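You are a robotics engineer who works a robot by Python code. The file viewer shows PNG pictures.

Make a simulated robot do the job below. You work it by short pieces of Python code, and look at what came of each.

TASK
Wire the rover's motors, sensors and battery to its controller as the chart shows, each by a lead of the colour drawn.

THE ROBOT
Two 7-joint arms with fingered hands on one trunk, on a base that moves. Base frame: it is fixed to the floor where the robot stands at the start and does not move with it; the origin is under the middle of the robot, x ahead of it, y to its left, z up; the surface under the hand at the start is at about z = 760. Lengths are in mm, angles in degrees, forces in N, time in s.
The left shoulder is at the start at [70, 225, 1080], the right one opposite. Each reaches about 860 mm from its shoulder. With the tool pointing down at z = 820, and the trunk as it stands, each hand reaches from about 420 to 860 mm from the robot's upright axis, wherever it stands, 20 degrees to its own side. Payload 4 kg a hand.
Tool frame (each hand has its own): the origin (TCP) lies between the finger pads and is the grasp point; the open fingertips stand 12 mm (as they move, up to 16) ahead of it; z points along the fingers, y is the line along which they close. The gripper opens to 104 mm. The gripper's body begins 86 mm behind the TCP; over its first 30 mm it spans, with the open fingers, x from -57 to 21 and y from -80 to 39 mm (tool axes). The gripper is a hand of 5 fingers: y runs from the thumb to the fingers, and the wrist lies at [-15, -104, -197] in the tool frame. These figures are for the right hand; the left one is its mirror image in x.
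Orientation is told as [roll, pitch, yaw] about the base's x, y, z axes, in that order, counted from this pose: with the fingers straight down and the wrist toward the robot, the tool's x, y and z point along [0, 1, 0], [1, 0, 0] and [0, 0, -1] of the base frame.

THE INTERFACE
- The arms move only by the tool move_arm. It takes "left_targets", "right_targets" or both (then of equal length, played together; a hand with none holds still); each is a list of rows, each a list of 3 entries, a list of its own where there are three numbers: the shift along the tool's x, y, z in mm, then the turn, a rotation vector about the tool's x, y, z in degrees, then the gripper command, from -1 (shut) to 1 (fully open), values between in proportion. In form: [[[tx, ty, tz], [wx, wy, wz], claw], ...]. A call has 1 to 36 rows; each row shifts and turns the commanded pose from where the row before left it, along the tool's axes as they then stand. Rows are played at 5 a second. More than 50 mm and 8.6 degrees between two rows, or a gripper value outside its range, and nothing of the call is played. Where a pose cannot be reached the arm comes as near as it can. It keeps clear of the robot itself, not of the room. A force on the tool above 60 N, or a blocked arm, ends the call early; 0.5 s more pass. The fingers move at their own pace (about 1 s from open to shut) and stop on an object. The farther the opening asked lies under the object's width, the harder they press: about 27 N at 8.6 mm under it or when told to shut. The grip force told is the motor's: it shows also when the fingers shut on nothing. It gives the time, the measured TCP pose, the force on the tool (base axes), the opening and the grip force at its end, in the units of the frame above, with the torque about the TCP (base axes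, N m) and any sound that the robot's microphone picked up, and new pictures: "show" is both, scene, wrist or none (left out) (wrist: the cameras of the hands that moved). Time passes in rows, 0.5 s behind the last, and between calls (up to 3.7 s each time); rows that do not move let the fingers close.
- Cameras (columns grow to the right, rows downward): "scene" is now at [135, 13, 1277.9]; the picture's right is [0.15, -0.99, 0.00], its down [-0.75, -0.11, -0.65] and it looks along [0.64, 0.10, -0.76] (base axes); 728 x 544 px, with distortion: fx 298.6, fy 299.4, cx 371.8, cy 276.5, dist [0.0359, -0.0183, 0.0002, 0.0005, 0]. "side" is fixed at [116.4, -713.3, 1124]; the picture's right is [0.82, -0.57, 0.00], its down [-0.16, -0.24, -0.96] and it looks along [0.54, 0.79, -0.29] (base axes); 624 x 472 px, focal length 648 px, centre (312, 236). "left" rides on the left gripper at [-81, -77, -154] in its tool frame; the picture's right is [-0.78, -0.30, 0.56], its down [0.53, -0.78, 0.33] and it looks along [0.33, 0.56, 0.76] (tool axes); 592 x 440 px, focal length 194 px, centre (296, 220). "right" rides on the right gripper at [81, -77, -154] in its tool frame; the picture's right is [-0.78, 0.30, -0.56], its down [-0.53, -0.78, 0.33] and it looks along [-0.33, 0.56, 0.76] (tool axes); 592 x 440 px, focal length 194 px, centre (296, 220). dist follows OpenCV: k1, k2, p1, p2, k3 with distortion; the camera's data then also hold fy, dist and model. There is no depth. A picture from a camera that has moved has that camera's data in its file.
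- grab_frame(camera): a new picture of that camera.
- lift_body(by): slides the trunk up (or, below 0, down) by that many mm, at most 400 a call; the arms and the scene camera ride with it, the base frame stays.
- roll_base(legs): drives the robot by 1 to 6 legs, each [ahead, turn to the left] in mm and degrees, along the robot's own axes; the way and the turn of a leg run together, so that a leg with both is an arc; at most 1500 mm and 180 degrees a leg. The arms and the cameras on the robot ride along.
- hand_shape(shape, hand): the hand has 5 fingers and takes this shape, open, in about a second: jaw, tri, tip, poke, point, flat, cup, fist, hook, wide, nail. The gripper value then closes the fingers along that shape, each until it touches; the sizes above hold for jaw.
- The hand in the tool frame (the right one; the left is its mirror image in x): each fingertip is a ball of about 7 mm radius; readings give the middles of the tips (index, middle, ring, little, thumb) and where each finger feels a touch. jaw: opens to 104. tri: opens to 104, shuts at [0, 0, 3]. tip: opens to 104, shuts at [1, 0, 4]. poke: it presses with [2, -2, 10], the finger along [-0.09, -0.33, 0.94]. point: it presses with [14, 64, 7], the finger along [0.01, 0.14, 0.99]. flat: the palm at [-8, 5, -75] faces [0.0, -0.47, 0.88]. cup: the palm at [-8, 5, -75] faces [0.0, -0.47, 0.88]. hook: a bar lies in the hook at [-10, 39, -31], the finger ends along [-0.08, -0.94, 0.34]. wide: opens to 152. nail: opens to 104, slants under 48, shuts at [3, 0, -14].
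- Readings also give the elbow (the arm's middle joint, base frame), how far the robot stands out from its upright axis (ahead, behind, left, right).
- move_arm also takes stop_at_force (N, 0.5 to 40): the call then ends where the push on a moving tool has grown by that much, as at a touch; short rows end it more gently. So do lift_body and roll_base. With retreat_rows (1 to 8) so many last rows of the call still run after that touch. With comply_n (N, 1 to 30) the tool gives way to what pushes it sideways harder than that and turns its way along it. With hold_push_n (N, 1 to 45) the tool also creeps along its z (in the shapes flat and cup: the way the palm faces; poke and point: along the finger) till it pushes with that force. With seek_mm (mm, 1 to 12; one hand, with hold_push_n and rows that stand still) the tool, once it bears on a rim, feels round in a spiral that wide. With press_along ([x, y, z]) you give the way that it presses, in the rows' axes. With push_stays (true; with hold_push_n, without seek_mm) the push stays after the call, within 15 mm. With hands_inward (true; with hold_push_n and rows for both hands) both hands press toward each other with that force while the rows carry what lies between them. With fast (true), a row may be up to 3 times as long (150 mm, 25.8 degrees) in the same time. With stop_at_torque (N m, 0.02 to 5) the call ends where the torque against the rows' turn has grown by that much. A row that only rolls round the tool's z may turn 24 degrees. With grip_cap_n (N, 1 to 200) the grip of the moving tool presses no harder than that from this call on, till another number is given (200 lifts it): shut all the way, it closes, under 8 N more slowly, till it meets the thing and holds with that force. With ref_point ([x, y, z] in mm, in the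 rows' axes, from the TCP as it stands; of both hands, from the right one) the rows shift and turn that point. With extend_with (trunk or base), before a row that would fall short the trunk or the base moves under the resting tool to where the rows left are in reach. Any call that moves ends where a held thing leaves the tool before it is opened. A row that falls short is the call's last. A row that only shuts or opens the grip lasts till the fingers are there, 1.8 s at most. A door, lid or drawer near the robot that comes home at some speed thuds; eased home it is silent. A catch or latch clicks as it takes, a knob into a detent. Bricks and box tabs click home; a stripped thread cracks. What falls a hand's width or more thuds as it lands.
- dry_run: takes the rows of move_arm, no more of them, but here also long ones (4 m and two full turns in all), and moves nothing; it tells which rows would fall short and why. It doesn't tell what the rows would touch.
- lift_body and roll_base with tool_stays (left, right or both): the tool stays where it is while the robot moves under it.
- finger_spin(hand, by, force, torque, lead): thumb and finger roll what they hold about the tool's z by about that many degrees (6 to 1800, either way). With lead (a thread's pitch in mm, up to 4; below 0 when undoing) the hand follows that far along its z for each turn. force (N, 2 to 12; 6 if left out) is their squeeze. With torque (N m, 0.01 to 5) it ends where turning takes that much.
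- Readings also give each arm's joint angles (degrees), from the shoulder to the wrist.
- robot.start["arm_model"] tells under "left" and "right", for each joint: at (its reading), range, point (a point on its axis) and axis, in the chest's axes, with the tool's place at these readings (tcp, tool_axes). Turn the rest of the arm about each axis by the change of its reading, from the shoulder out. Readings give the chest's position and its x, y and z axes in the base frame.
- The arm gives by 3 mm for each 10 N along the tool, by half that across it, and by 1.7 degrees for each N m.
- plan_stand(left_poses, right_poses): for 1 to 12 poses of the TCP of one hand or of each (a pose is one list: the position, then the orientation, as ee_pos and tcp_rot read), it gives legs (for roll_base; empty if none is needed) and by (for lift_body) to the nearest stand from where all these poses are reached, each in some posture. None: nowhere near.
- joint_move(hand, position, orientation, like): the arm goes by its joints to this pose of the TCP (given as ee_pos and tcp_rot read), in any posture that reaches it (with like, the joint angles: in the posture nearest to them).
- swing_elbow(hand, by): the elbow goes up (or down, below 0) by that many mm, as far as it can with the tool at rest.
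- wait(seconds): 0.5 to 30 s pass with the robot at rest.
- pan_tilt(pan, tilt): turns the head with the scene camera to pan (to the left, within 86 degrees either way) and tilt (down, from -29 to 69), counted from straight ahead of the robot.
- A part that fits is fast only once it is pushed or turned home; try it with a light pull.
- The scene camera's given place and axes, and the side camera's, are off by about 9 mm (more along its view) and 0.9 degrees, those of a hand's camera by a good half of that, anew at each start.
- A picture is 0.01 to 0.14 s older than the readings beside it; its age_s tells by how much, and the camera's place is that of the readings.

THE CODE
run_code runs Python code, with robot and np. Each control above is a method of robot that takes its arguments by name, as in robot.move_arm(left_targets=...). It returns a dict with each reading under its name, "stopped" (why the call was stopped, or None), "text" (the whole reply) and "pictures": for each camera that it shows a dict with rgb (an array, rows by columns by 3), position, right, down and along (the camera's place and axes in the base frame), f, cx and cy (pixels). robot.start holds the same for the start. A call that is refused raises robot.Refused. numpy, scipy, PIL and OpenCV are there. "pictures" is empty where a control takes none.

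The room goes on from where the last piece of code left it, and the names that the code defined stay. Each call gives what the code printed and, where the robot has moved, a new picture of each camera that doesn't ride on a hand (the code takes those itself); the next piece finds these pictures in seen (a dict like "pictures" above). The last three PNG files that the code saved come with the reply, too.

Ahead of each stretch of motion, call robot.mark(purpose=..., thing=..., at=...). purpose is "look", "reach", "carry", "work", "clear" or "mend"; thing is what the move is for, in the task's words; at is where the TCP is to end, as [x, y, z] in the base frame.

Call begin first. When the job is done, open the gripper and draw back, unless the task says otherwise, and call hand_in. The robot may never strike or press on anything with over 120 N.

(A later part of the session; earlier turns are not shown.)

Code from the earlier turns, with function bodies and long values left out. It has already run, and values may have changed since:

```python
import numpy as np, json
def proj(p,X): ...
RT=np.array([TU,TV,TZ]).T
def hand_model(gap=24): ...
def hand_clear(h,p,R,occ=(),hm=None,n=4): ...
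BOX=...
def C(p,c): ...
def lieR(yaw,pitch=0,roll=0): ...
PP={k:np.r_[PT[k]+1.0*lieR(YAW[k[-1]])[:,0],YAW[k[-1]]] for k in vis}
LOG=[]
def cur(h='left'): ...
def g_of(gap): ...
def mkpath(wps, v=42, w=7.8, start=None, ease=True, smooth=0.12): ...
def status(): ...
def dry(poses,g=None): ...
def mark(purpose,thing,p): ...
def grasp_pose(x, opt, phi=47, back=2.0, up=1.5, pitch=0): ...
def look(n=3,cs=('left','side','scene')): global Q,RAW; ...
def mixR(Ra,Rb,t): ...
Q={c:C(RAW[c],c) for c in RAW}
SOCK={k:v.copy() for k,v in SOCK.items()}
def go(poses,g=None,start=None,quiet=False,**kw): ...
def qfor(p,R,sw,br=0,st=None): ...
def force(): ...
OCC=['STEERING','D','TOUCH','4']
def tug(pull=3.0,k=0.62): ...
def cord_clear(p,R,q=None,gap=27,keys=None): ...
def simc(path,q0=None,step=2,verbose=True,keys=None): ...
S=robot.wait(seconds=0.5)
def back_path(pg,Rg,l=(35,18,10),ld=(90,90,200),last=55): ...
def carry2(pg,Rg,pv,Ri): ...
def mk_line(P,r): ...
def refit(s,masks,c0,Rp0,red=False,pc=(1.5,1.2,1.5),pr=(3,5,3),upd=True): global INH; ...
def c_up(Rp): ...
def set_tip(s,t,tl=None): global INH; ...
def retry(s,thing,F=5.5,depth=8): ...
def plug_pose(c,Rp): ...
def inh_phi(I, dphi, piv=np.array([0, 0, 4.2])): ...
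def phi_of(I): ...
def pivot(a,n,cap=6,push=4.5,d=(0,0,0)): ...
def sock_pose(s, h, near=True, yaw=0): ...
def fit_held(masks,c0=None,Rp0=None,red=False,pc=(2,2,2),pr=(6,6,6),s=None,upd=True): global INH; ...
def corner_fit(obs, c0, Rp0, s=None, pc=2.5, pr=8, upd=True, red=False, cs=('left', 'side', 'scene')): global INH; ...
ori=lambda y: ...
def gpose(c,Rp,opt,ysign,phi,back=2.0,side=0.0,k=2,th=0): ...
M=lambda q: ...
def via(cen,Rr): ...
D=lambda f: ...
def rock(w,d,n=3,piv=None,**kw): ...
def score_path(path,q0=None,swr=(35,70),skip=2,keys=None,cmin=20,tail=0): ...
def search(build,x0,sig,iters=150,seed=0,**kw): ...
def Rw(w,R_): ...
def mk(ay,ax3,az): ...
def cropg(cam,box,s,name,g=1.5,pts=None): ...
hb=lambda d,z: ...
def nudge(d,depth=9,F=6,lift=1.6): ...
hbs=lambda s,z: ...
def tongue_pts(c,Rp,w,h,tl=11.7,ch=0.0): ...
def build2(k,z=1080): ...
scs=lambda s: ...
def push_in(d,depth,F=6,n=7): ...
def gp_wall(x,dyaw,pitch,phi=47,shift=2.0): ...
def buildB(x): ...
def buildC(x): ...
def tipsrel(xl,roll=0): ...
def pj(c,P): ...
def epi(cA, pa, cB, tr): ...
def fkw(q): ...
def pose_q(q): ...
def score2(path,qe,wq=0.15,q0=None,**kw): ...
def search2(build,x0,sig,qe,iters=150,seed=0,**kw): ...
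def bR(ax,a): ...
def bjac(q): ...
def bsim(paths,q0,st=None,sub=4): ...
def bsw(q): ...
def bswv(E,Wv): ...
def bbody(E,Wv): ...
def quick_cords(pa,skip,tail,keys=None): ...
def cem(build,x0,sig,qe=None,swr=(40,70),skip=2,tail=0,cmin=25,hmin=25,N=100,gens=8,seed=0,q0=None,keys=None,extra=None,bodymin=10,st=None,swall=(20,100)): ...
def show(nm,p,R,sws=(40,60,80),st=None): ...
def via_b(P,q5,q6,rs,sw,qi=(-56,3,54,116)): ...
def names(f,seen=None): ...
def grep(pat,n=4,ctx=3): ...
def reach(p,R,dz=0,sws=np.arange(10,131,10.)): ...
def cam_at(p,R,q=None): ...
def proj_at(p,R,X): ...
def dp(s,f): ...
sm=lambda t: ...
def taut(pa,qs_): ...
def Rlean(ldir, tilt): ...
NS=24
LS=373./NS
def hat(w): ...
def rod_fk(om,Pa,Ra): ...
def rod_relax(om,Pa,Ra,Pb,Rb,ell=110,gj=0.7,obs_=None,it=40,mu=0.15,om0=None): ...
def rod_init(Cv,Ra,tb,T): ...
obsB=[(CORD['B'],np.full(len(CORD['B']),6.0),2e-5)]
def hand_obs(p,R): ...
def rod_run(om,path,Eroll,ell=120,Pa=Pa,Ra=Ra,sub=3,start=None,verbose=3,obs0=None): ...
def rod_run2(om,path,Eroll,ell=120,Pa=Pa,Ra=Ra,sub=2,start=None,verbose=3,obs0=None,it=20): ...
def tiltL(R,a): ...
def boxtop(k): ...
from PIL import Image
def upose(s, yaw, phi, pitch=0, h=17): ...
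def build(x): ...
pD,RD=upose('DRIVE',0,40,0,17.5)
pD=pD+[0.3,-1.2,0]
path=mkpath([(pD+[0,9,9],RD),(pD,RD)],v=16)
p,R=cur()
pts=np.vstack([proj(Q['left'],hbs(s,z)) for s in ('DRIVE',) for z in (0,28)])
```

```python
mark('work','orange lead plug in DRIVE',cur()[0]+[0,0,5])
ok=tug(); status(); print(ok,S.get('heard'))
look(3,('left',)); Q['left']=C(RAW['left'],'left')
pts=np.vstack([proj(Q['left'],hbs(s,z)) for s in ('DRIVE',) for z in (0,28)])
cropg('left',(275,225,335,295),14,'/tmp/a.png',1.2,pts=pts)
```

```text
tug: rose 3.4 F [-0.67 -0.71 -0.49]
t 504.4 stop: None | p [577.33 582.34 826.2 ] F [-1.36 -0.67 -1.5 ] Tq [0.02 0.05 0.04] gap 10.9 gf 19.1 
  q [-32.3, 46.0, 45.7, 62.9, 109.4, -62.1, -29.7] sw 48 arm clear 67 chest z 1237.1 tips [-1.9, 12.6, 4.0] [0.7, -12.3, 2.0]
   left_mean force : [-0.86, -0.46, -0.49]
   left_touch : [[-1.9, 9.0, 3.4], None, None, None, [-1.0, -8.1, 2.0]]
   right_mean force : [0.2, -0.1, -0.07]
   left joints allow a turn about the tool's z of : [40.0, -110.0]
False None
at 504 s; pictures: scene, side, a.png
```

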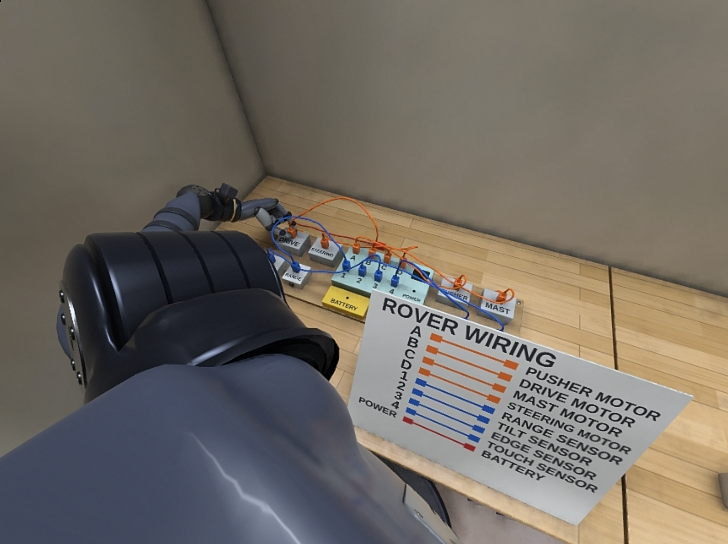

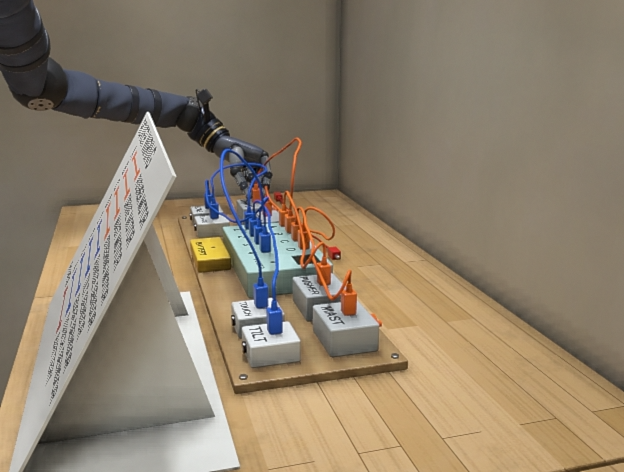

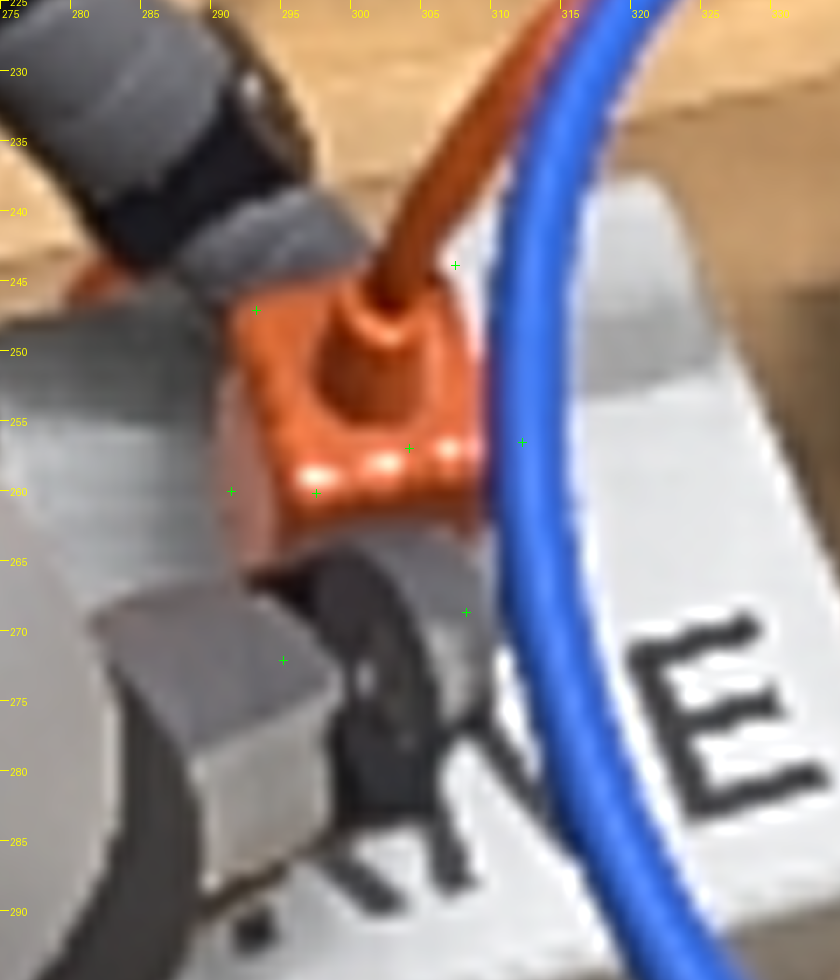

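```python
p,R=cur()
go([(p+[0,0,1.5],R)]+[(p+[0,0,3.0],R)]*3); print('rose',cur()[0]-p, force(), S.get('heard'))
look(3,('left',)); Q['left']=C(RAW['left'],'left')
pts=np.vstack([proj(Q['left'],hbs(s,z)) for s in ('DRIVE',) for z in (0,28)])
cropg('left',(275,225,335,295),14,'/tmp/a.png',1.2,pts=pts)
```

```text
t 505.2 stop: None | p [577.52 581.45 828.4 ] F [-2.18 -0.41 -2.4 ] Tq [-0.01  0.03  0.01] gap 10.9 gf 18.8 
  q [-32.8, 46.1, 46.0, 63.5, 109.4, -62.1, -29.2] sw 48 arm clear 67 chest z 1237.2 tips [-1.9, 12.6, 4.0] [0.7, -12.3, 2.0]
   left_mean force : [-1.55, -0.04, -2.53]
   left_touch : [[-2.2, 8.9, 3.9], None, None, None, [-0.2, -7.2, 3.2]]
   right_mean force : [-0.37, -0.24, 0.25]
   left joints allow a turn about the tool's z of : [40.0, -120.0]
  err [ 0.19 -0.89 -0.8 ] [0. 0. 0.]
rose [ 0.19 -0.89  2.2 ] [-1.46 -0.53 -2.53] None
at 505 s; pictures: scene, side, a.png
```

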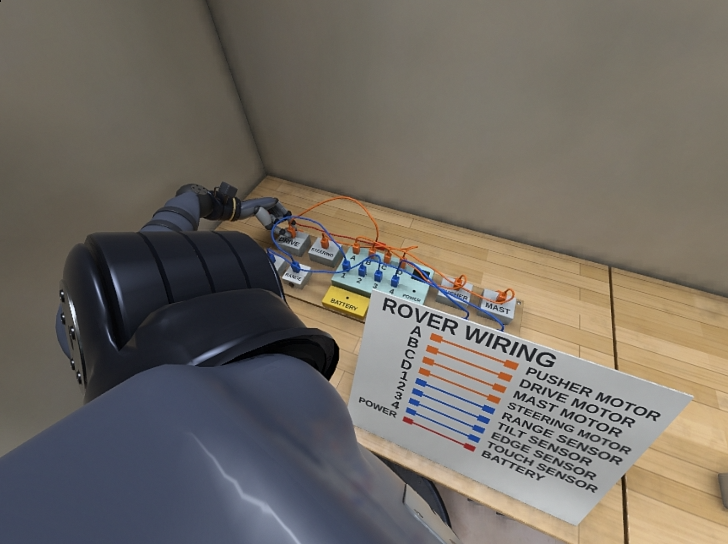

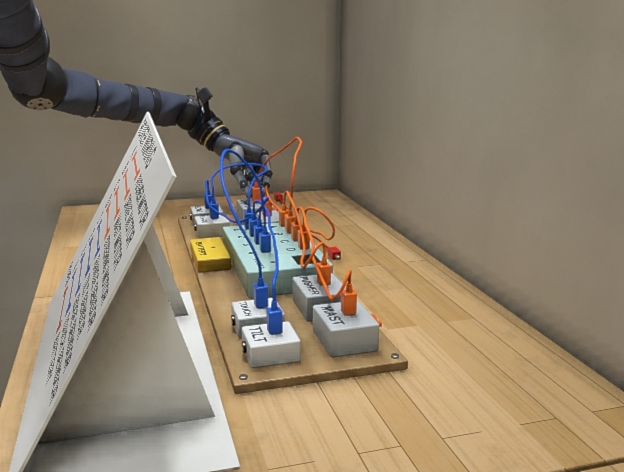

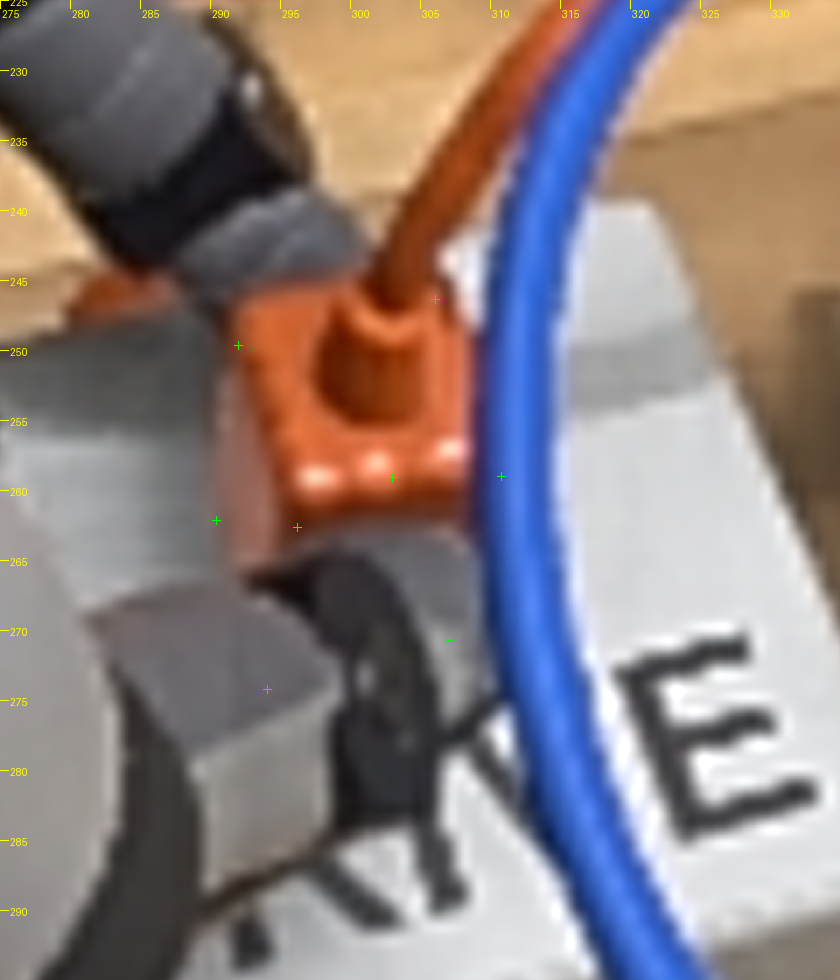

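```python
def pz(s_): 
    return np.array(s_['left_ee_pos'])@RT if 'left_ee_pos' in s_ else None
print([k for k in S if k not in('text','pictures')])
idx=[i for i,s_ in enumerate(LOG) if s_.get('heard') and 'snap' in str(s_.get('heard'))]
for i in idx:
    p_=pz(LOG[i]); nm=min(SOCK,key=lambda k:np.linalg.norm(SOCK[k][:2]-p_[:2])); o=[]
    for j in range(i-2,min(i+4,len(LOG))):
        s_=LOG[j]; F=np.array(s_.get('left_mean force',s_['left_ft_force']))@RT; o.append(f"{'*' if j==i else ''}{pz(s_)[2]-p_[2]:+.1f}:{F[2]:.1f}")
    print(nm,LOG[i]['t'],' '.join(o))
```

```text
['stopped', 't', 'left_ee_pos', 'left_tcp_rot', 'left_ft_force', 'left_mean force', 'left_torque', 'left_finger_gap', 'left_finger_force', 'left_shape', 'left_fingertips', 'left_touch', 'left_joint angles', 'left_elbow', 'right_ee_pos', 'right_tcp_rot', 'right_ft_force', 'right_mean force', 'right_torque', 'right_finger_gap', 'right_finger_force', 'right_shape', 'right_fingertips', 'right_joint angles', 'right_elbow', "left joints allow a turn about the tool's z of", 'trunk travel left (down, up)', 'robot x, y, heading', 'stands out', 'chest position', 'chest axes', 'head pan, tilt', 'stops so far']
STEERING 40.2 +7.0:0.0 +2.2:8.1 *+0.0:9.8 +0.9:2.8 +1.4:-2.4 +1.4:-0.1
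D 61.4 +9.1:-0.6 +2.0:12.7 *+0.0:11.1 +2.3:1.4 +3.6:-3.8 +114.8:-0.3
TOUCH 91.0 +6.3:1.5 +4.3:6.6 *+0.0:6.9 +1.7:-3.9 +111.3:-0.8 -1.2:-0.5
4 119.2 +8.0:-2.4 +4.2:8.8 *+0.0:11.4 +3.2:-6.4 +78.2:0.6 +7.2:-0.5
3 142.0 +9.5:-1.0 +5.2:7.6 *+0.0:10.1 +2.6:-2.8 +87.4:0.9 -2.3:0.4
EDGE 164.6 +14.7:1.0 +5.9:1.2 *+0.0:7.0 +2.0:-2.3 +85.6:-0.4 +8.6:-0.2
DRIVE 183.7 +6.9:1.8 +4.2:7.9 *+0.0:9.3 +1.1:-2.0 +84.9:-0.5 +1.1:0.7
B 202.6 +9.4:-1.1 +4.9:7.8 *+0.0:10.5 +2.8:-4.0 +84.7:-0.3 -6.2:0.6
TILT 227.2 +7.5:0.8 +4.7:8.3 *+0.0:12.0 +3.2:-3.1 +75.6:0.1 +72.5:0.6
2 293.9 +7.3:16.9 +5.1:19.3 *+0.0:10.9 +3.4:-3.5 +49.9:-0.5 -0.8:0.2
C 324.0 +10.2:2.5 +5.7:15.0 *+0.0:17.3 +5.0:-4.5 +3.9:4.6 +89.1:-0.6
MAST 351.3 +6.3:5.6 +3.7:9.6 *+0.0:10.2 +2.8:-3.1 +73.6:-0.1 +0.7:0.3
RANGE 384.2 +8.1:11.2 +5.8:17.3 *+0.0:15.4 +2.7:-4.0 +1.7:7.3 +75.9:-0.6
1 409.0 +8.7:3.0 +3.6:10.0 *+0.0:8.3 +1.7:-2.2 +0.8:5.0 +37.5:1.4
A 435.9 +7.8:4.7 +4.3:10.0 *+0.0:9.7 +1.7:-2.7 -1.1:6.5 +152.6:0.3
PUSHER 486.9 +8.1:2.6 +4.8:9.9 *+0.0:13.8 +4.0:-4.7 -0.5:3.3 +84.7:0.5
at 505 s; pictures: none, as the robot has not moved
```

```python
mark('mend','orange lead plug in DRIVE',cur()[0]+[0,0,3])
p,R=cur()
go([(p+[-0.6,-0.2,1.2],R),(p+[-0.9,-0.3,2.4],R)]+[(p+[-0.9,-0.3,3.2],R)]*3,stop_at_force=3); print('rose',cur()[0]-p, force(), S.get('heard'))
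look(3,('left',)); Q['left']=C(RAW['left'],'left')
pts=np.vstack([proj(Q['left'],hbs(s,z)) for s in ('DRIVE',) for z in (0,28)])
cropg('left',(275,225,335,295),14,'/tmp/a.png',1.2,pts=pts)
```

```text
t 507.5 stop: stopped in row 5 (left hand): the force on the tool changed by as much as was asked; the commanded pose now lies on the row's line, as far along as the tool got | p [577.08 582.46 835.  ] F [ 1.45 -0.25  1.1 ] Tq [-0.03 -0.04  0.03] gap 11.1 gf 19.6 
  q [-33.4, 46.1, 46.8, 64.2, 109.5, -62.3, -28.7] sw 48 arm clear 67 chest z 1238.4 tips [-3.0, 12.7, 3.8] [-2.3, -11.1, 2.2]
   left_mean force : [0.65, -0.53, 0.96]
   left_touch : [[-1.9, 9.9, 4.4], None, None, None, [-2.2, -7.5, 1.3]]
   right_mean force : [-0.03, 0.07, 0.24]
   left joints allow a turn about the tool's z of : [40.0, -120.0]
   heard : pop
   stopped in row 5 (left hand) : the force on the tool changed by as much as was asked; the commanded pose now lies on the row's line, as far along as the tool got
  err [0.46 1.31 3.4 ] [-0.1 -0.2 -0.1]
rose [-0.44  1.01  6.6 ] [ 0.78 -0.3   0.96] pop
at 508 s; pictures: scene, side, a.png
```

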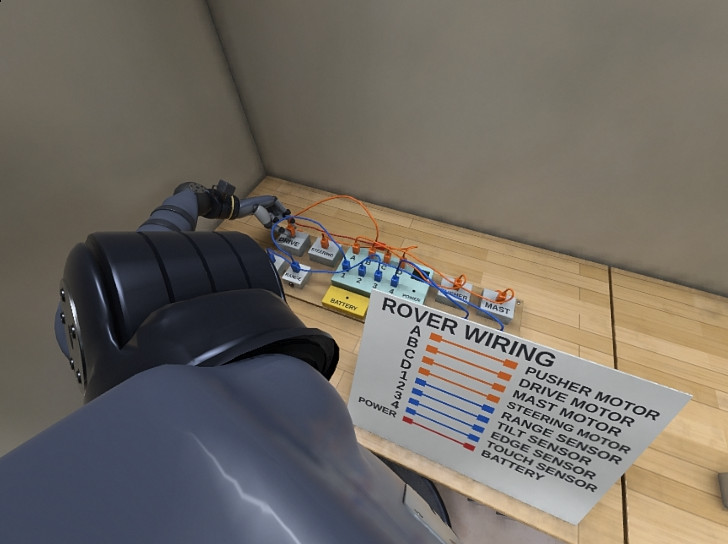

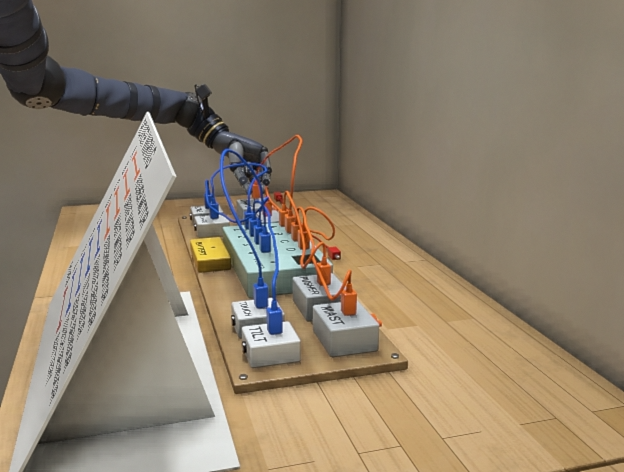

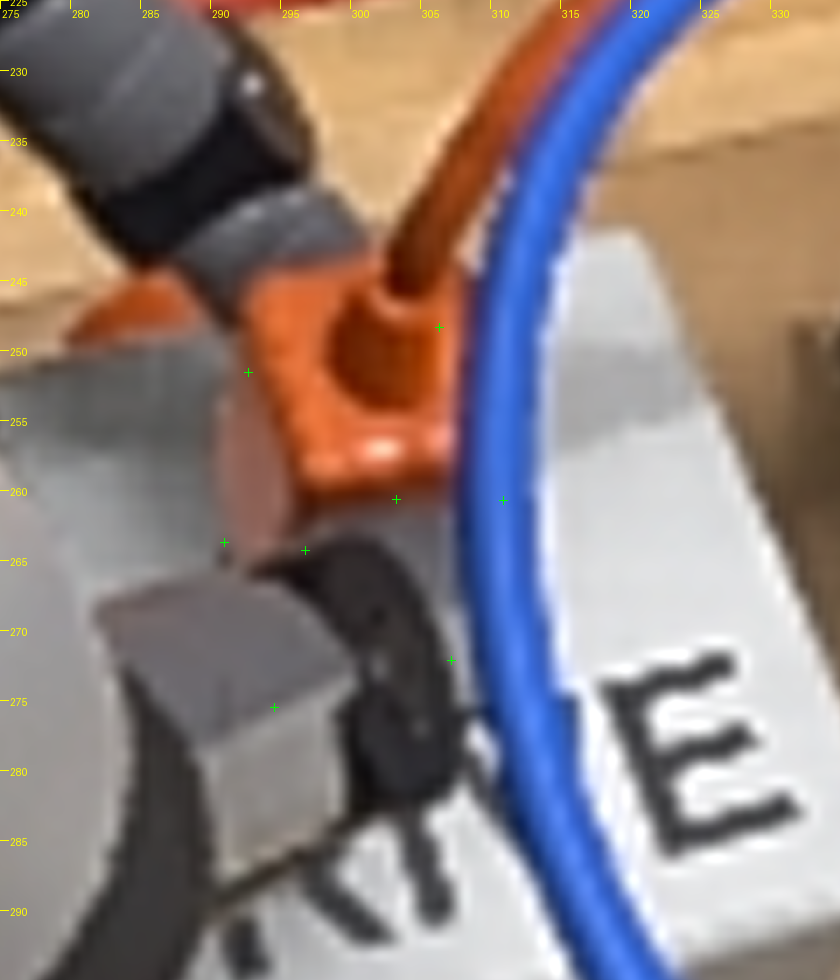

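```python
print([(s_['t'],s_['heard']) for s_ in LOG if s_.get('heard') and 'snap' not in str(s_['heard'])])
p,R=cur(); mark('mend','orange lead plug into DRIVE',p+[0,0,-11])
rock((0,0,0),(0.3,-0.3,-13),6,p,stop_at_force=14,grip_cap_n=19)
print(S.get('heard'), 'moved',cur()[0]-p)
```

```text
[(507.5, 'pop')]
t 509.3 stop: None | p [577.93 581.48 825.7 ] F [ 0.38 -0.19  8.7 ] Tq [-0.04 -0.09 -0.03] gap 11.4 gf 18.4 
  q [-31.6, 45.9, 45.8, 62.2, 109.5, -62.5, -30.5] sw 47 arm clear 67 chest z 1236.8 tips [-0.6, 13.0, 3.5] [-3.0, -11.4, 2.5]
   left_touch : [[-1.2, 8.8, 3.9], None, None, None, [-1.3, -7.4, 1.9]]
   left joints allow a turn about the tool's z of : [30.0, -110.0]
  err [ 0.55 -0.68  3.7 ] [-0.1 -0.4 -0. ]
None moved [ 0.85 -0.98 -9.3 ]
at 509 s; pictures: scene, side
```

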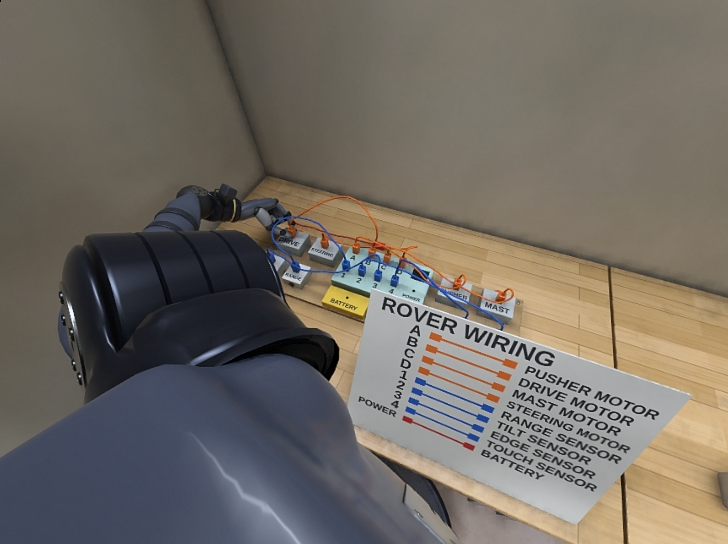

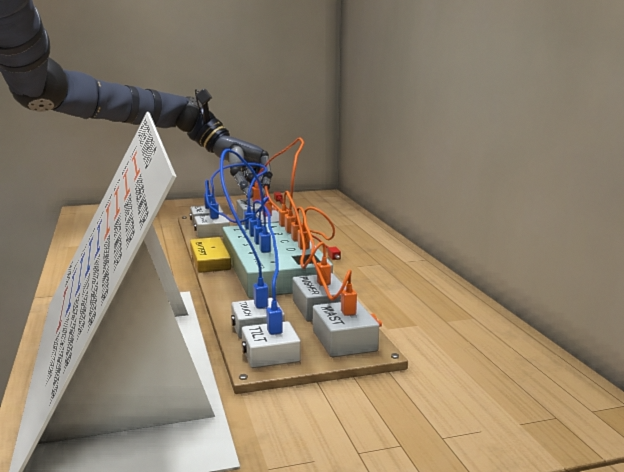

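```python
p,R=cur()
rock((0,0,0),(0,0,-5.5),3,p,stop_at_force=9,grip_cap_n=20)
print(S.get('heard'), 'moved',cur()[0]-p)
look(3,('left',)); Q['left']=C(RAW['left'],'left')
pts=np.vstack([proj(Q['left'],hbs(s,z)) for s in ('DRIVE',) for z in (0,28)])
cropg('left',(275,225,335,295),14,'/tmp/a.png',1.2,pts=pts)
```

```text
t 510.6 stop: None | p [577.65 582.34 823.6 ] F [-0.1   1.23 13.1 ] Tq [-0.02 -0.06 -0.01] gap 11.4 gf 19.7 
  q [-30.8, 45.8, 45.4, 61.0, 109.5, -62.7, -31.4] sw 47 arm clear 66 chest z 1236.2 tips [-2.0, 12.5, 3.8] [-3.1, -12.0, 1.3]
   left_touch : [[-1.5, 9.0, 3.8], None, None, None, [-1.6, -6.7, 1.9]]
   left joints allow a turn about the tool's z of : [30.0, -150.0]
   heard : snap
  err [-0.29  0.85  3.4 ] [ 0.1 -0.2  0.1]
snap moved [-0.29  0.85 -2.1 ]
at 511 s; pictures: scene, side, a.png
```

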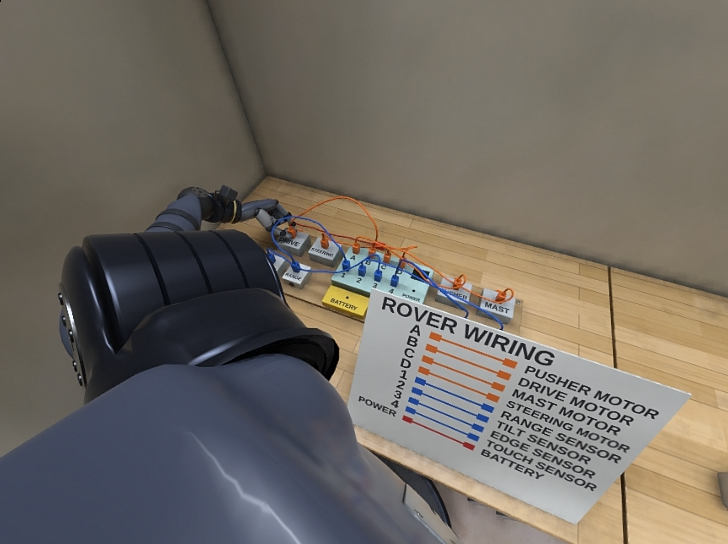

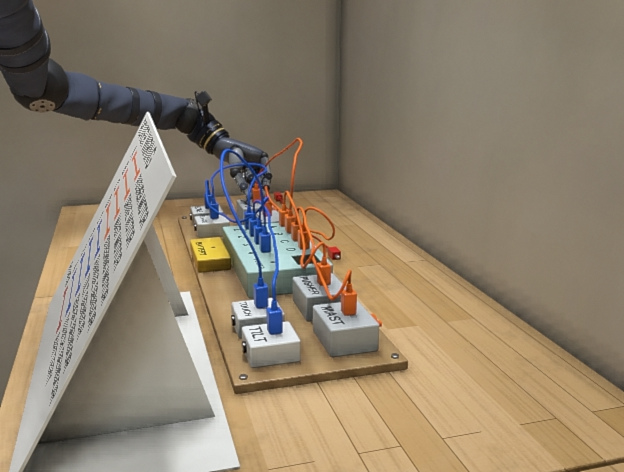

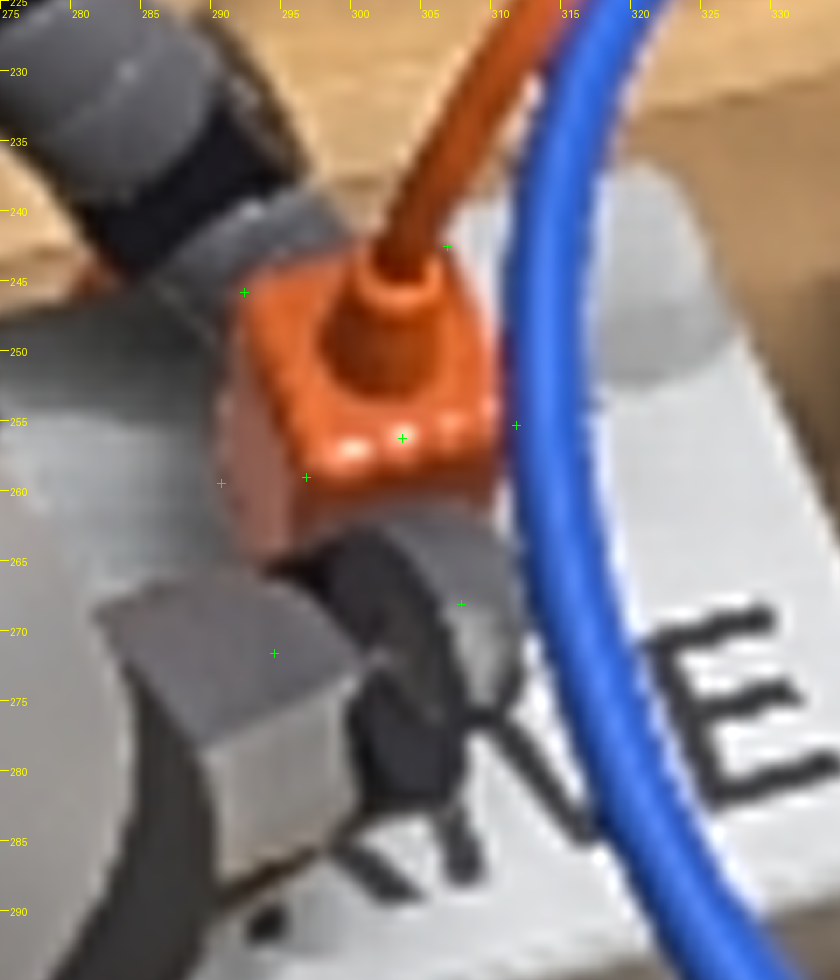

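```python
xRL=PP['RL'].copy()
BOX.pop('RR',None)
for phi in (42,47,52,57):
    for pitch in (-12,0,12):
        pg,Rg=grasp_pose(xRL,1,phi,2,2,pitch)
        print(phi,pitch,reach(pg,Rg),hand_clear('left',pg,Rg,OCC,hand_model(28),2),cord_clear(pg,Rg,qfor(pg,Rg,60),28)[:2])
print('BATTERY')
for phi in (42,47,52):
    for L in (60,75,90,105,120,135):
        p_,R_=upose('BATTERY',L-90,phi,0,16)
        print(phi,L,reach(p_,R_),hand_clear('left',p_,R_,OCC,hand_model(14),3)[1:],cord_clear(p_,R_,None,14)[:2])
print('POWER')
for phi in (35,42,50):
    for L in (-45,-30,-15,0,15,30):
        p_,R_=upose('POWER',L-90,phi,0,16); r_=reach(p_,R_)
        print(phi,L,r_,hand_clear('left',p_,R_,OCC,hand_model(14),3)[1:],cord_clear(p_,R_,qfor(p_,R_,55),14)[:3])
```

```text
42 -12 10-130 [17, -36, 6] [(-6.7, 'cam', 'plugDRIVE'), (-2.4, 'cam', 'DRIVE_m')] [(7, 'B', 'cam'), (21, '1', 'wrist')]
42 0 10-130 [-2, -30, 29] [(-18.0, 'cam', 'DRIVE_m'), (-11.7, 'cam', 'plugDRIVE')] [(1, '1', 'wrist'), (8, 'B', 'cam')]
42 12 10-130 [-28, -28, 59] [(-35.1, 'cam', 'DRIVE_m'), (-15.3, 'cam', 'plugDRIVE')] [(-10, '1', 'wrist'), (20, 'B', 'cam')]
47 -12 10-130 [27, -35, 0] [(-3.2, 'cam', 'plugDRIVE'), (4.9, 'fingers', 'table')] [(6, 'B', 'cam'), (28, '1', 'cam')]
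47 0 10-130 [9, -28, 22] [(-13.9, 'cam', 'plugDRIVE'), (-1.8, 'cam', 'DRIVE_m')] [(3, 'B', 'cam'), (18, '1', 'wrist')]
47 12 10-130 [-21, -23, 55] [(-20.2, 'cam', 'DRIVE_m'), (-10.2, 'cam', 'plugDRIVE')] [(6, '1', 'wrist'), (7, 'B', 'cam')]
52 -12 10-130 [38, -34, -7] [(5.6, 'fingers', 'table'), (8.2, 'cam', 'plugDRIVE')] [(11, 'B', 'cam'), (27, '1', 'cam')]
52 0 10-130 [21, -25, 13] [(-8.5, 'cam', 'plugDRIVE'), (10.6, 'fingers', 'table')] [(2, 'B', 'cam'), (24, '1', 'cam')]
52 12 10-130 [-11, -18, 48] [(-8.4, 'cam', 'plugDRIVE'), (-5.8, 'cam', 'DRIVE_m')] [(5, 'B', 'cam'), (23, '1', 'wrist')]
57 -12 10-130 [49, -34, -15] [(6.3, 'fingers', 'table'), (22.1, 'cam', 'plugDRIVE')] [(23, 'B', 'cam'), (26, '1', 'cam')]
57 0 10-130 [36, -23, 2] [(5.5, 'cam', 'plugDRIVE'), (11.3, 'fingers', 'table')] [(7, 'B', 'cam'), (24, '1', 'cam')]
57 12 10-130 [5, -13, 36] [(-1.8, 'cam', 'plugDRIVE'), (8.0, 'cam', 'DRIVE_m')] [(9, 'B', 'cam'), (23, '1', 'cam')]
BATTERY
42 60 10-90 [101, -64, -27] [(-1.9, 'curled', 'ctl'), (3.5, 'fingers', 'ctl')] [(-8, '3', 'curled'), (-1, '1', 'palm')]
42 75 10-80 [96, -51, -17] [(3.2, 'tips', 'ctl'), (3.7, 'fingers', 'ctl')] [(-7, '3', 'curled'), (16, '1', 'curled')]
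42 90 10-70 [81, -47, -4] [(4.2, 'curled', 'ctl'), (4.7, 'fingers', 'ctl')] [(-5, '3', 'curled'), (27, '1', 'fingers')]
42 105 20-70 [62, -27, 25] [(6.6, 'fingers', 'ctl'), (8.4, 'curled', 'ctl')] [(9, '3', 'curled'), (38, '1', 'curled')]
42 120 30-70 [13, -23, 78] [(9.5, 'fingers', 'ctl'), (9.5, 'tips', 'bat')] [(18, '3', 'curled'), (47, '1', 'fingers')]
42 135 20-130 [-30, -43, 135] [(9.5, 'tips', 'bat'), (13.2, 'fingers', 'ctl')] [(27, '3', 'curled'), (55, '1', 'fingers')]
47 60 10-90 [106, -66, -29] [(-5.1, 'curled', 'plug1'), (2.7, 'fingers', 'ctl')] [(-7, '3', 'curled'), (1, '1', 'curled')]
47 75 10-90 [103, -53, -21] [(2.9, 'tips', 'ctl'), (3.0, 'fingers', 'ctl')] [(-10, '3', 'curled'), (15, '1', 'fingers')]
47 90 10-80 [95, -40, -9] [(3.6, 'tips', 'ctl'), (4.2, 'fingers', 'ctl')] [(-8, '3', 'curled'), (29, '1', 'curled')]
47 105 20-70 [77, -25, 12] [(5.9, 'curled', 'ctl'), (6.4, 'fingers', 'ctl')] [(8, '3', 'curled'), (40, '1', 'curled')]
47 120 30-130 [-5, -15, 104] [(9.5, 'tips', 'bat'), (9.6, 'fingers', 'ctl')] [(17, '3', 'curled'), (49, '1', 'fingers')]
47 135 20-130 [-38, -37, 143] [(9.5, 'tips', 'bat'), (12.4, 'curled', 'bat')] [(27, '3', 'curled'), (57, '1', 'fingers')]
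52 60 10-130 [119, -63, -34] [(-4.8, 'curled', 'plug1'), (1.9, 'fingers', 'ctl')] [(-7, '3', 'curled'), (-1, '1', 'palm')]
52 75 10-90 [109, -56, -24] [(2.4, 'fingers', 'ctl'), (2.6, 'tips', 'ctl')] [(-7, '3', 'curled'), (15, '1', 'fingers')]
52 90 10-80 [104, -41, -15] [(3.5, 'tips', 'ctl'), (3.8, 'fingers', 'ctl')] [(-10, '3', 'curled'), (30, '1', 'fingers')]
52 105 20-70 [93, -25, -1] [(4.7, 'tips', 'ctl'), (6.2, 'fingers', 'ctl')] [(4, '3', 'palm'), (40, '1', 'palm')]
52 120 30-130 [-9, -8, 109] [(8.2, 'curled', 'bat'), (9.5, 'tips', 'bat')] [(17, '3', 'curled'), (51, '1', 'fingers')]
52 135 30-130 [-48, -32, 154] [(8.4, 'tips', 'ctl'), (9.5, 'tips', 'bat')] [(27, '3', 'curled'), (58, '1', 'fingers')]
POWER
35 -45 70-130 [126, -95, -87] [(16.7, 'curled', 'plugPUSHER'), (17.5, 'palm', 'plugPUSHER')] [(-3, 'C', 'curled'), (-1, '2', 'fingers'), (0, 'A', 'palm')]
35 -30 50-120 [124, -91, -76] [(19.3, 'fingers', 'ctl'), (21.1, 'tips', 'plug4')] [(-9, 'C', 'curled'), (7, '2', 'fingers'), (13, 'A', 'curled')]
35 -15 40-120 [120, -86, -64] [(19.3, 'fingers', 'ctl'), (19.7, 'tips', 'plug4')] [(-5, 'C', 'curled'), (13, '2', 'fingers'), (13, 'D', 'fingers')]
35 0 20-110 [114, -80, -52] [(16.8, 'fingers', 'plug4'), (18.4, 'tips', 'plug4')] [(-8, 'C', 'curled'), (7, 'B', 'forearm'), (10, '2', 'fingers')]
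35 15 10-110 [106, -75, -40] [(14.8, 'fingers', 'plug4'), (16.6, 'tips', 'plug4')] [(-11, 'B', 'wrist'), (-9, 'C', 'curled'), (-1, 'D', 'palm')]
35 30 10-110 [103, -63, -28] [(9.2, 'tips', 'ctl'), (13.6, 'fingers', 'plug4')] [(-13, 'B', 'flange'), (-11, 'D', 'palm'), (-6, 'A', 'curled')]
42 -45 80-130 [135, -99, -89] [(9.1, 'curled', 'plugPUSHER'), (9.2, 'tips', 'ctl')] [(-7, 'A', 'palm'), (-7, 'C', 'curled'), (4, '2', 'fingers')]
42 -30 60-120 [125, -98, -76] [(17.2, 'palm', 'plugPUSHER'), (18.5, 'fingers', 'ctl')] [(-7, 'C', 'curled'), (9, 'A', 'curled'), (12, '2', 'fingers')]
42 -15 50-120 [131, -89, -67] [(17.1, 'curled', 'ctl'), (18.5, 'fingers', 'ctl')] [(-6, 'C', 'curled'), (6, 'D', 'fingers'), (16, 'A', 'curled')]
42 0 30-110 [117, -86, -53] [(16.1, 'curled', 'ctl'), (16.8, 'fingers', 'plug4')] [(-8, 'C', 'curled'), (-5, 'B', 'forearm'), (3, 'D', 'fingers')]
42 15 10-110 [111, -80, -41] [(12.3, 'curled', 'plugD'), (13.7, 'fingers', 'plug4')] [(-20, 'B', 'forearm'), (-5, 'D', 'palm'), (-4, 'C', 'curled')]
42 30 10-100 [110, -67, -31] [(9.2, 'tips', 'ctl'), (11.8, 'fingers', 'plug4')] [(-34, 'B', 'wrist'), (-13, 'D', 'palm'), (-4, 'A', 'curled')]
50 -45 110-130 [142, -108, -92] [(-0.9, 'curled', 'plugPUSHER'), (9.2, 'tips', 'ctl')] [(-10, 'A', 'palm'), (-7, 'C', 'curled'), (10, '2', 'fingers')]
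50 -30 80-120 [133, -105, -79] [(9.5, 'palm', 'plugPUSHER'), (10.4, 'curled', 'ctl')] [(-5, 'C', 'curled'), (3, 'A', 'curled'), (15, 'D', 'fingers')]
50 -15 60-120 [133, -98, -68] [(9.2, 'tips', 'ctl'), (16.7, 'curled', 'PUSHER_m')] [(-9, 'C', 'curled'), (0, 'D', 'fingers'), (11, 'A', 'curled')]
50 0 30-110 [121, -93, -54] [(9.2, 'tips', 'ctl'), (17.0, 'fingers', 'plug4')] [(-12, 'B', 'forearm'), (-8, 'D', 'fingers'), (-4, 'C', 'curled')]
50 15 20-100 [116, -85, -42] [(7.2, 'curled', 'plugD'), (9.2, 'tips', 'ctl')] [(-28, 'B', 'forearm'), (-8, 'D', 'palm'), (-5, 'C', 'curled')]
50 30 10-100 [117, -72, -34] [(6.9, 'curled', 'ctl'), (9.2, 'tips', 'ctl')] [(-46, 'B', 'wrist'), (-15, 'D', 'palm'), (-9, 'C', 'curled')]
at 511 s; pictures: none, as the robot has not moved
```

```python
for phi in (52,56,60,64):
    for pitch in (0,-6):
        for yw in (0,6):
            x_=xRL.copy(); x_[3]+=yw
            pg,Rg=grasp_pose(x_,1,phi,2,2,pitch)
            print(phi,pitch,yw,reach(pg,Rg),hand_clear('left',pg,Rg,OCC,hand_model(28),3),cord_clear(pg,Rg,qfor(pg,Rg,60),28)[:2])
print('BATTERY')
for phi in (56,60,64):
    for L in (90,100,110,120):
        p_,R_=upose('BATTERY',L-90,phi,0,16)
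        print(phi,L,reach(p_,R_),hand_clear('left',p_,R_,OCC,hand_model(14),4),cord_clear(p_,R_,None,14)[:1])
print(obsB[0][0].shape,obsB[0][1][:3],obsB[0][2],len(obsB),NS,LS)
```

```text
52 0 0 10-130 [21, -25, 13] [(-8.5, 'cam', 'plugDRIVE'), (10.6, 'fingers', 'table'), (13.9, 'cam', 'DRIVE_m')] [(2, 'B', 'cam'), (24, '1', 'cam')]
52 0 6 10-130 [17, -30, 21] [(-4.6, 'cam', 'plugDRIVE'), (10.6, 'fingers', 'table'), (14.0, 'cam', 'DRIVE_m')] [(5, 'B', 'cam'), (29, '1', 'cam')]
52 -6 0 10-130 [31, -30, 2] [(-1.8, 'cam', 'plugDRIVE'), (8.1, 'fingers', 'table'), (21.8, 'cam', 'DRIVE_m')] [(4, 'B', 'cam'), (25, '1', 'cam')]
52 -6 6 10-130 [27, -34, 10] [(3.8, 'cam', 'plugDRIVE'), (8.1, 'fingers', 'table'), (23.0, 'cam', 'DRIVE_m')] [(9, 'B', 'cam'), (31, '1', 'cam')]
56 0 0 10-130 [33, -24, 4] [(3.0, 'cam', 'plugDRIVE'), (11.1, 'fingers', 'table'), (26.2, 'cam', 'DRIVE_m')] [(5, 'B', 'cam'), (24, '1', 'cam')]
56 0 6 10-130 [26, -28, 15] [(5.8, 'cam', 'plugDRIVE'), (11.1, 'fingers', 'table'), (26.2, 'cam', 'DRIVE_m')] [(9, 'B', 'cam'), (27, '1', 'cam')]
56 -6 0 10-130 [41, -29, -5] [(8.7, 'fingers', 'table'), (9.9, 'cam', 'plugDRIVE'), (31.7, 'curled', 'table')] [(11, 'B', 'cam'), (25, '1', 'cam')]
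56 -6 6 10-130 [36, -33, 4] [(8.7, 'fingers', 'table'), (15.0, 'cam', 'plugDRIVE'), (31.7, 'curled', 'table')] [(16, 'B', 'cam'), (29, '1', 'cam')]
60 0 0 10-130 [46, -23, -6] [(11.7, 'fingers', 'table'), (13.8, 'cam', 'plugDRIVE'), (35.2, 'curled', 'table')] [(14, 'B', 'cam'), (23, '1', 'cam')]
60 0 6 10-130 [37, -27, 8] [(11.7, 'fingers', 'table'), (16.6, 'cam', 'plugDRIVE'), (35.2, 'curled', 'table')] [(17, 'B', 'cam'), (26, '1', 'cam')]
60 -6 0 10-130 [52, -29, -13] [(9.2, 'fingers', 'table'), (21.5, 'cam', 'plugDRIVE'), (32.6, 'curled', 'table')] [(22, 'B', 'cam'), (24, '1', 'cam')]
60 -6 6 10-130 [45, -32, -2] [(9.2, 'fingers', 'table'), (25.7, 'cam', 'plugDRIVE'), (32.6, 'curled', 'table')] [(26, 'B', 'cam'), (28, '1', 'cam')]
64 0 0 10-130 [60, -23, -17] [(12.1, 'fingers', 'table'), (26.2, 'cam', 'plugDRIVE'), (35.8, 'curled', 'table')] [(22, '1', 'cam'), (26, 'B', 'cam')]
64 0 6 10-130 [48, -26, -1] [(12.1, 'fingers', 'table'), (27.0, 'cam', 'plugDRIVE'), (35.8, 'curled', 'table')] [(25, '1', 'cam'), (28, 'B', 'cam')]
64 -6 0 10-130 [63, -29, -22] [(9.7, 'fingers', 'table'), (33.4, 'curled', 'table'), (34.1, 'cam', 'plugDRIVE')] [(27, '1', 'cam'), (34, 'B', 'cam')]
64 -6 6 10-130 [55, -31, -10] [(9.7, 'fingers', 'table'), (33.4, 'curled', 'table'), (37.3, 'cam', 'plugDRIVE')] [(31, '1', 'cam'), (38, 'B', 'cam')]
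BATTERY
56 90 10-80 [111, -43, -20] [(-7.4, 'curled', 'ctl'), (3.4, 'fingers', 'ctl'), (3.4, 'tips', 'ctl'), (6.2, 'curled', 'bat')] [(-13, '3', 'palm')]
56 100 10-70 [99, -40, -11] [(-1.0, 'curled', 'ctl'), (4.3, 'tips', 'ctl'), (5.0, 'fingers', 'ctl'), (7.0, 'curled', 'bat')] [(-6, '3', 'palm')]
56 110 20-70 [100, -20, -6] [(5.1, 'tips', 'ctl'), (5.4, 'curled', 'bat'), (7.2, 'fingers', 'ctl'), (7.3, 'curled', 'ctl')] [(11, '3', 'curled')]
56 120 30-130 [70, -8, 26] [(3.9, 'curled', 'bat'), (6.2, 'tips', 'ctl'), (9.5, 'tips', 'bat'), (9.7, 'fingers', 'ctl')] [(17, '3', 'curled')]
60 90 10-80 [117, -45, -23] [(-9.8, 'curled', 'ctl'), (3.0, 'fingers', 'ctl'), (3.2, 'tips', 'ctl'), (3.4, 'curled', 'bat')] [(-12, '3', 'palm')]
60 100 10-70 [106, -42, -16] [(-1.1, 'curled', 'ctl'), (3.6, 'curled', 'bat'), (4.3, 'tips', 'ctl'), (4.8, 'fingers', 'ctl')] [(-3, '3', 'palm')]
60 110 20-130 [114, -22, -18] [(1.6, 'curled', 'bat'), (5.1, 'tips', 'ctl'), (5.6, 'curled', 'ctl'), (7.1, 'fingers', 'ctl')] [(10, '3', 'curled')]
60 120 30-130 [-104, -11, -148] [(-0.5, 'curled', 'bat'), (6.2, 'tips', 'ctl'), (9.4, 'tips', 'bat'), (9.7, 'fingers', 'ctl')] [(17, '3', 'curled')]
64 90 10-130 [133, -42, -33] [(-9.8, 'curled', 'ctl'), (1.5, 'curled', 'bat'), (2.7, 'fingers', 'ctl'), (3.1, 'tips', 'ctl')] [(-13, '3', 'palm')]
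64 100 10-130 [123, -37, -26] [(-1.1, 'curled', 'ctl'), (0.8, 'curled', 'bat'), (4.4, 'tips', 'ctl'), (4.6, 'fingers', 'ctl')] [(-5, '3', 'palm')]
64 110 20-130 [147, -19, -44] [(-1.7, 'curled', 'bat'), (4.1, 'curled', 'ctl'), (5.1, 'tips', 'ctl'), (7.0, 'fingers', 'ctl')] [(10, '3', 'curled')]
64 120 30-130 [-99, -30, -142] [(-4.9, 'curled', 'bat'), (6.2, 'tips', 'ctl'), (9.4, 'tips', 'bat'), (9.7, 'fingers', 'ctl')] [(17, '3', 'curled')]
(84, 3) [6. 6. 6.] 2e-05 1 24 15.541666666666666
at 511 s; pictures: none, as the robot has not moved
```

```python
def gRL(x,phi=56,pitch=-5,yw=5,back=3,up=2):
    x_=np.array(x,float); x_[3]+=yw; pg,Rg=grasp_pose(x_,1,phi,0,up,pitch); return pg-lieR(x[3])[:,0]*back,Rg
pg,Rg=gRL(xRL); print(pg,hand_clear('left',pg,Rg,OCC,hand_model(28),3),cord_clear(pg,Rg,qfor(pg,Rg,55),28)[:2])
hov=(pg+[4,4,50],Rg)
print(hand_clear('left',*hov,OCC,hand_model(28),3),cord_clear(*hov,qfor(*hov,55),28)[:2])
p0,Rs0=cur(); p0=p0+[0,0,2.5]
ret=(p0+[3,28,30],Rs0)
def build(x):
    w1=(np.array(x[0:3]),Rw(x[3:6],mixR(Rs0,Rg,0.3)))
    w2=(np.array(x[6:9]),Rw(x[9:12],mixR(Rs0,Rg,0.8)))
    return mkpath([ret,w1,w2,hov],start=(p0,Rs0))
x0=[600,665,880,0,0,0, 650,750,860,0,0,0]
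xR=cem(build,x0,[15,15,15,6,6,6]*2,swr=(40,75),skip=2,tail=1,cmin=22,hmin=28,N=100,gens=7)
pathR=build(xR); qs=simc(pathR,step=1)
```

```text
[666.05 766.72 771.73] [(9.1, 'fingers', 'table'), (12.3, 'cam', 'plugDRIVE'), (32.3, 'curled', 'table')] [(13, 'B', 'cam'), (28, '1', 'cam')]
[(47.5, 'curled', 'lwall'), (54.7, 'cam', 'plugDRIVE'), (57.2, 'tips', 'lwall')] [(29, '1', 'cam'), (43, 'B', 'cam')]
12.0 {'n': 12, 'jm': 19, 'sw': 74, 'swr': (48, 75), 'room': 50, 'body': 138, 'cord': 34, 'hand': 36, 'dq': 14, 'q': [-17.0, 68.0, 8.0, 54.0, 39.0, -37.0, 6.0]} [591. 646. 869.   5.  -4.  -4. 659. 739. 845.  -3.  -7.  -7.]
n=12 room 42@1 body 124 joint 19(j1)@5 hand (9.4, 'tips', 'plugDRIVE')@0 max dq 14 end sw 73 [-17.  68.   8.  54.  39. -37.   5.]
cords (17, 'B', 'tips') @ 0
  0 [579. 600. 847.] sw 48 [-33.  48.  48.  61. 110. -65. -30.] (9.4, 'tips', 'plugDRIVE') (17, 'B', 'tips')
  1 [582. 618. 860.] sw 49 [-35.  50.  50.  61. 109. -64. -30.] (30.2, 'tips', 'plugDRIVE') (30, '1', 'fingers')
  2 [584. 627. 865.] sw 52 [-39.  51.  52.  67. 104. -60. -29.] (40.6, 'tips', 'plugDRIVE') (37, '1', 'fingers')
  3 [587. 635. 868.] sw 54 [-43.  51.  53.  72.  99. -56. -27.] (48.9, 'tips', 'plugDRIVE') (43, '1', 'fingers')
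  4 [591. 646. 869.] sw 57 [-46.  52.  53.  75.  94. -51. -26.] (58.5, 'tips', 'DRIVE_m') (53, '1', 'fingers')
  5 [605. 667. 866.] sw 60 [-47.  54.  51.  74.  88. -47. -25.] (69.4, 'tips', 'DRIVE_m') (75, '1', 'fingers')
  6 [628. 696. 859.] sw 62 [-44.  58.  46.  69.  84. -42. -26.] (76.2, 'wrist', 'lwall') (102, '1', 'fingers')
  7 [650. 725. 851.] sw 66 [-39.  62.  39.  62.  80. -36. -27.] (72.7, 'palm', 'lwall') (84, '1', 'cam')
  8 [661. 744. 843.] sw 70 [-37.  65.  32.  60.  72. -31. -20.] (60.6, 'curled', 'lwall') (64, '1', 'cam')
  9 [666. 757. 835.] sw 75 [-31.  68.  22.  58.  59. -31.  -7.] (52.6, 'curled', 'lwall') (48, '1', 'cam')
  10 [670. 768. 826.] sw 75 [-22.  69.  12.  55.  45. -34.   2.] (48.0, 'curled', 'lwall') (34, '1', 'cam')
  11 [670. 771. 822.] sw 73 [-17.  68.   8.  54.  39. -37.   5.] (47.5, 'curled', 'lwall') (29, '1', 'cam')
  11 [670. 771. 822.] sw 73 [-17.  68.   8.  54.  39. -37.   5.] (47.5, 'curled', 'lwall') (29, '1', 'cam')
at 511 s; pictures: none, as the robot has not moved
```

```python
xR[:3]=[596,655,868]
pathR=build(xR); simc(pathR,verbose=False); dry(pathR)
p,R=cur()
mark('clear','orange lead plug in DRIVE',pathR[1][0])
# the commanded pose lies about 7 mm under the measured one (13 N): take that off first, opening meanwhile
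ps=[(p+[0,0,5],R),(p+[0,0,6],R),(p+[0,0,6.5],R)]+[(a+[0,0,4],b) for a,b in pathR[:2]]
go(ps,[-1,g_of(26),g_of(26),g_of(26),g_of(26)],quiet=True); print(S['stopped'],S.get('heard'),cur()[0]-pathR[1][0],force())
if not S['stopped']:
    mark('reach','red lead',pg)
    go(pathR[2:],g_of(28))
    look(4)
    Image.fromarray(RAW['left']['rgb'].astype('uint8')).resize((1184,880),Image.LANCZOS).save('/tmp/l.png')
```

```text
n=12 room 40@1 body 124 joint 21(j1)@5 hand (9.2, 'tips', 'plugDRIVE')@0 max dq 14 end sw 73 [-17.  68.   8.  54.  39. -37.   5.]
cords (17, 'B', 'tips') @ 0
every row is in reach
None None [-1.64  0.32 -3.22] [ 0.25 -0.76  0.1 ]
t 516.1 stop: None | p [672.43 770.3  822.4 ] F [-0.57 -0.82 -0.3 ] Tq [-0.02 -0.04  0.02] gap 27.7 gf 0.0 
  q [-17.3, 67.9, 7.7, 54.2, 38.0, -36.7, 6.3] sw 74 arm clear 123 chest z 1237.6 tips [-1.2, 21.0, 3.8] [0.1, -22.4, 3.0]
   left joints allow a turn about the tool's z of : [40.0, -90.0]
  err [ 2.38 -0.43  0.67] [ 0.4   0.03 -0.14]
at 516 s; pictures: scene, side, l.png
```

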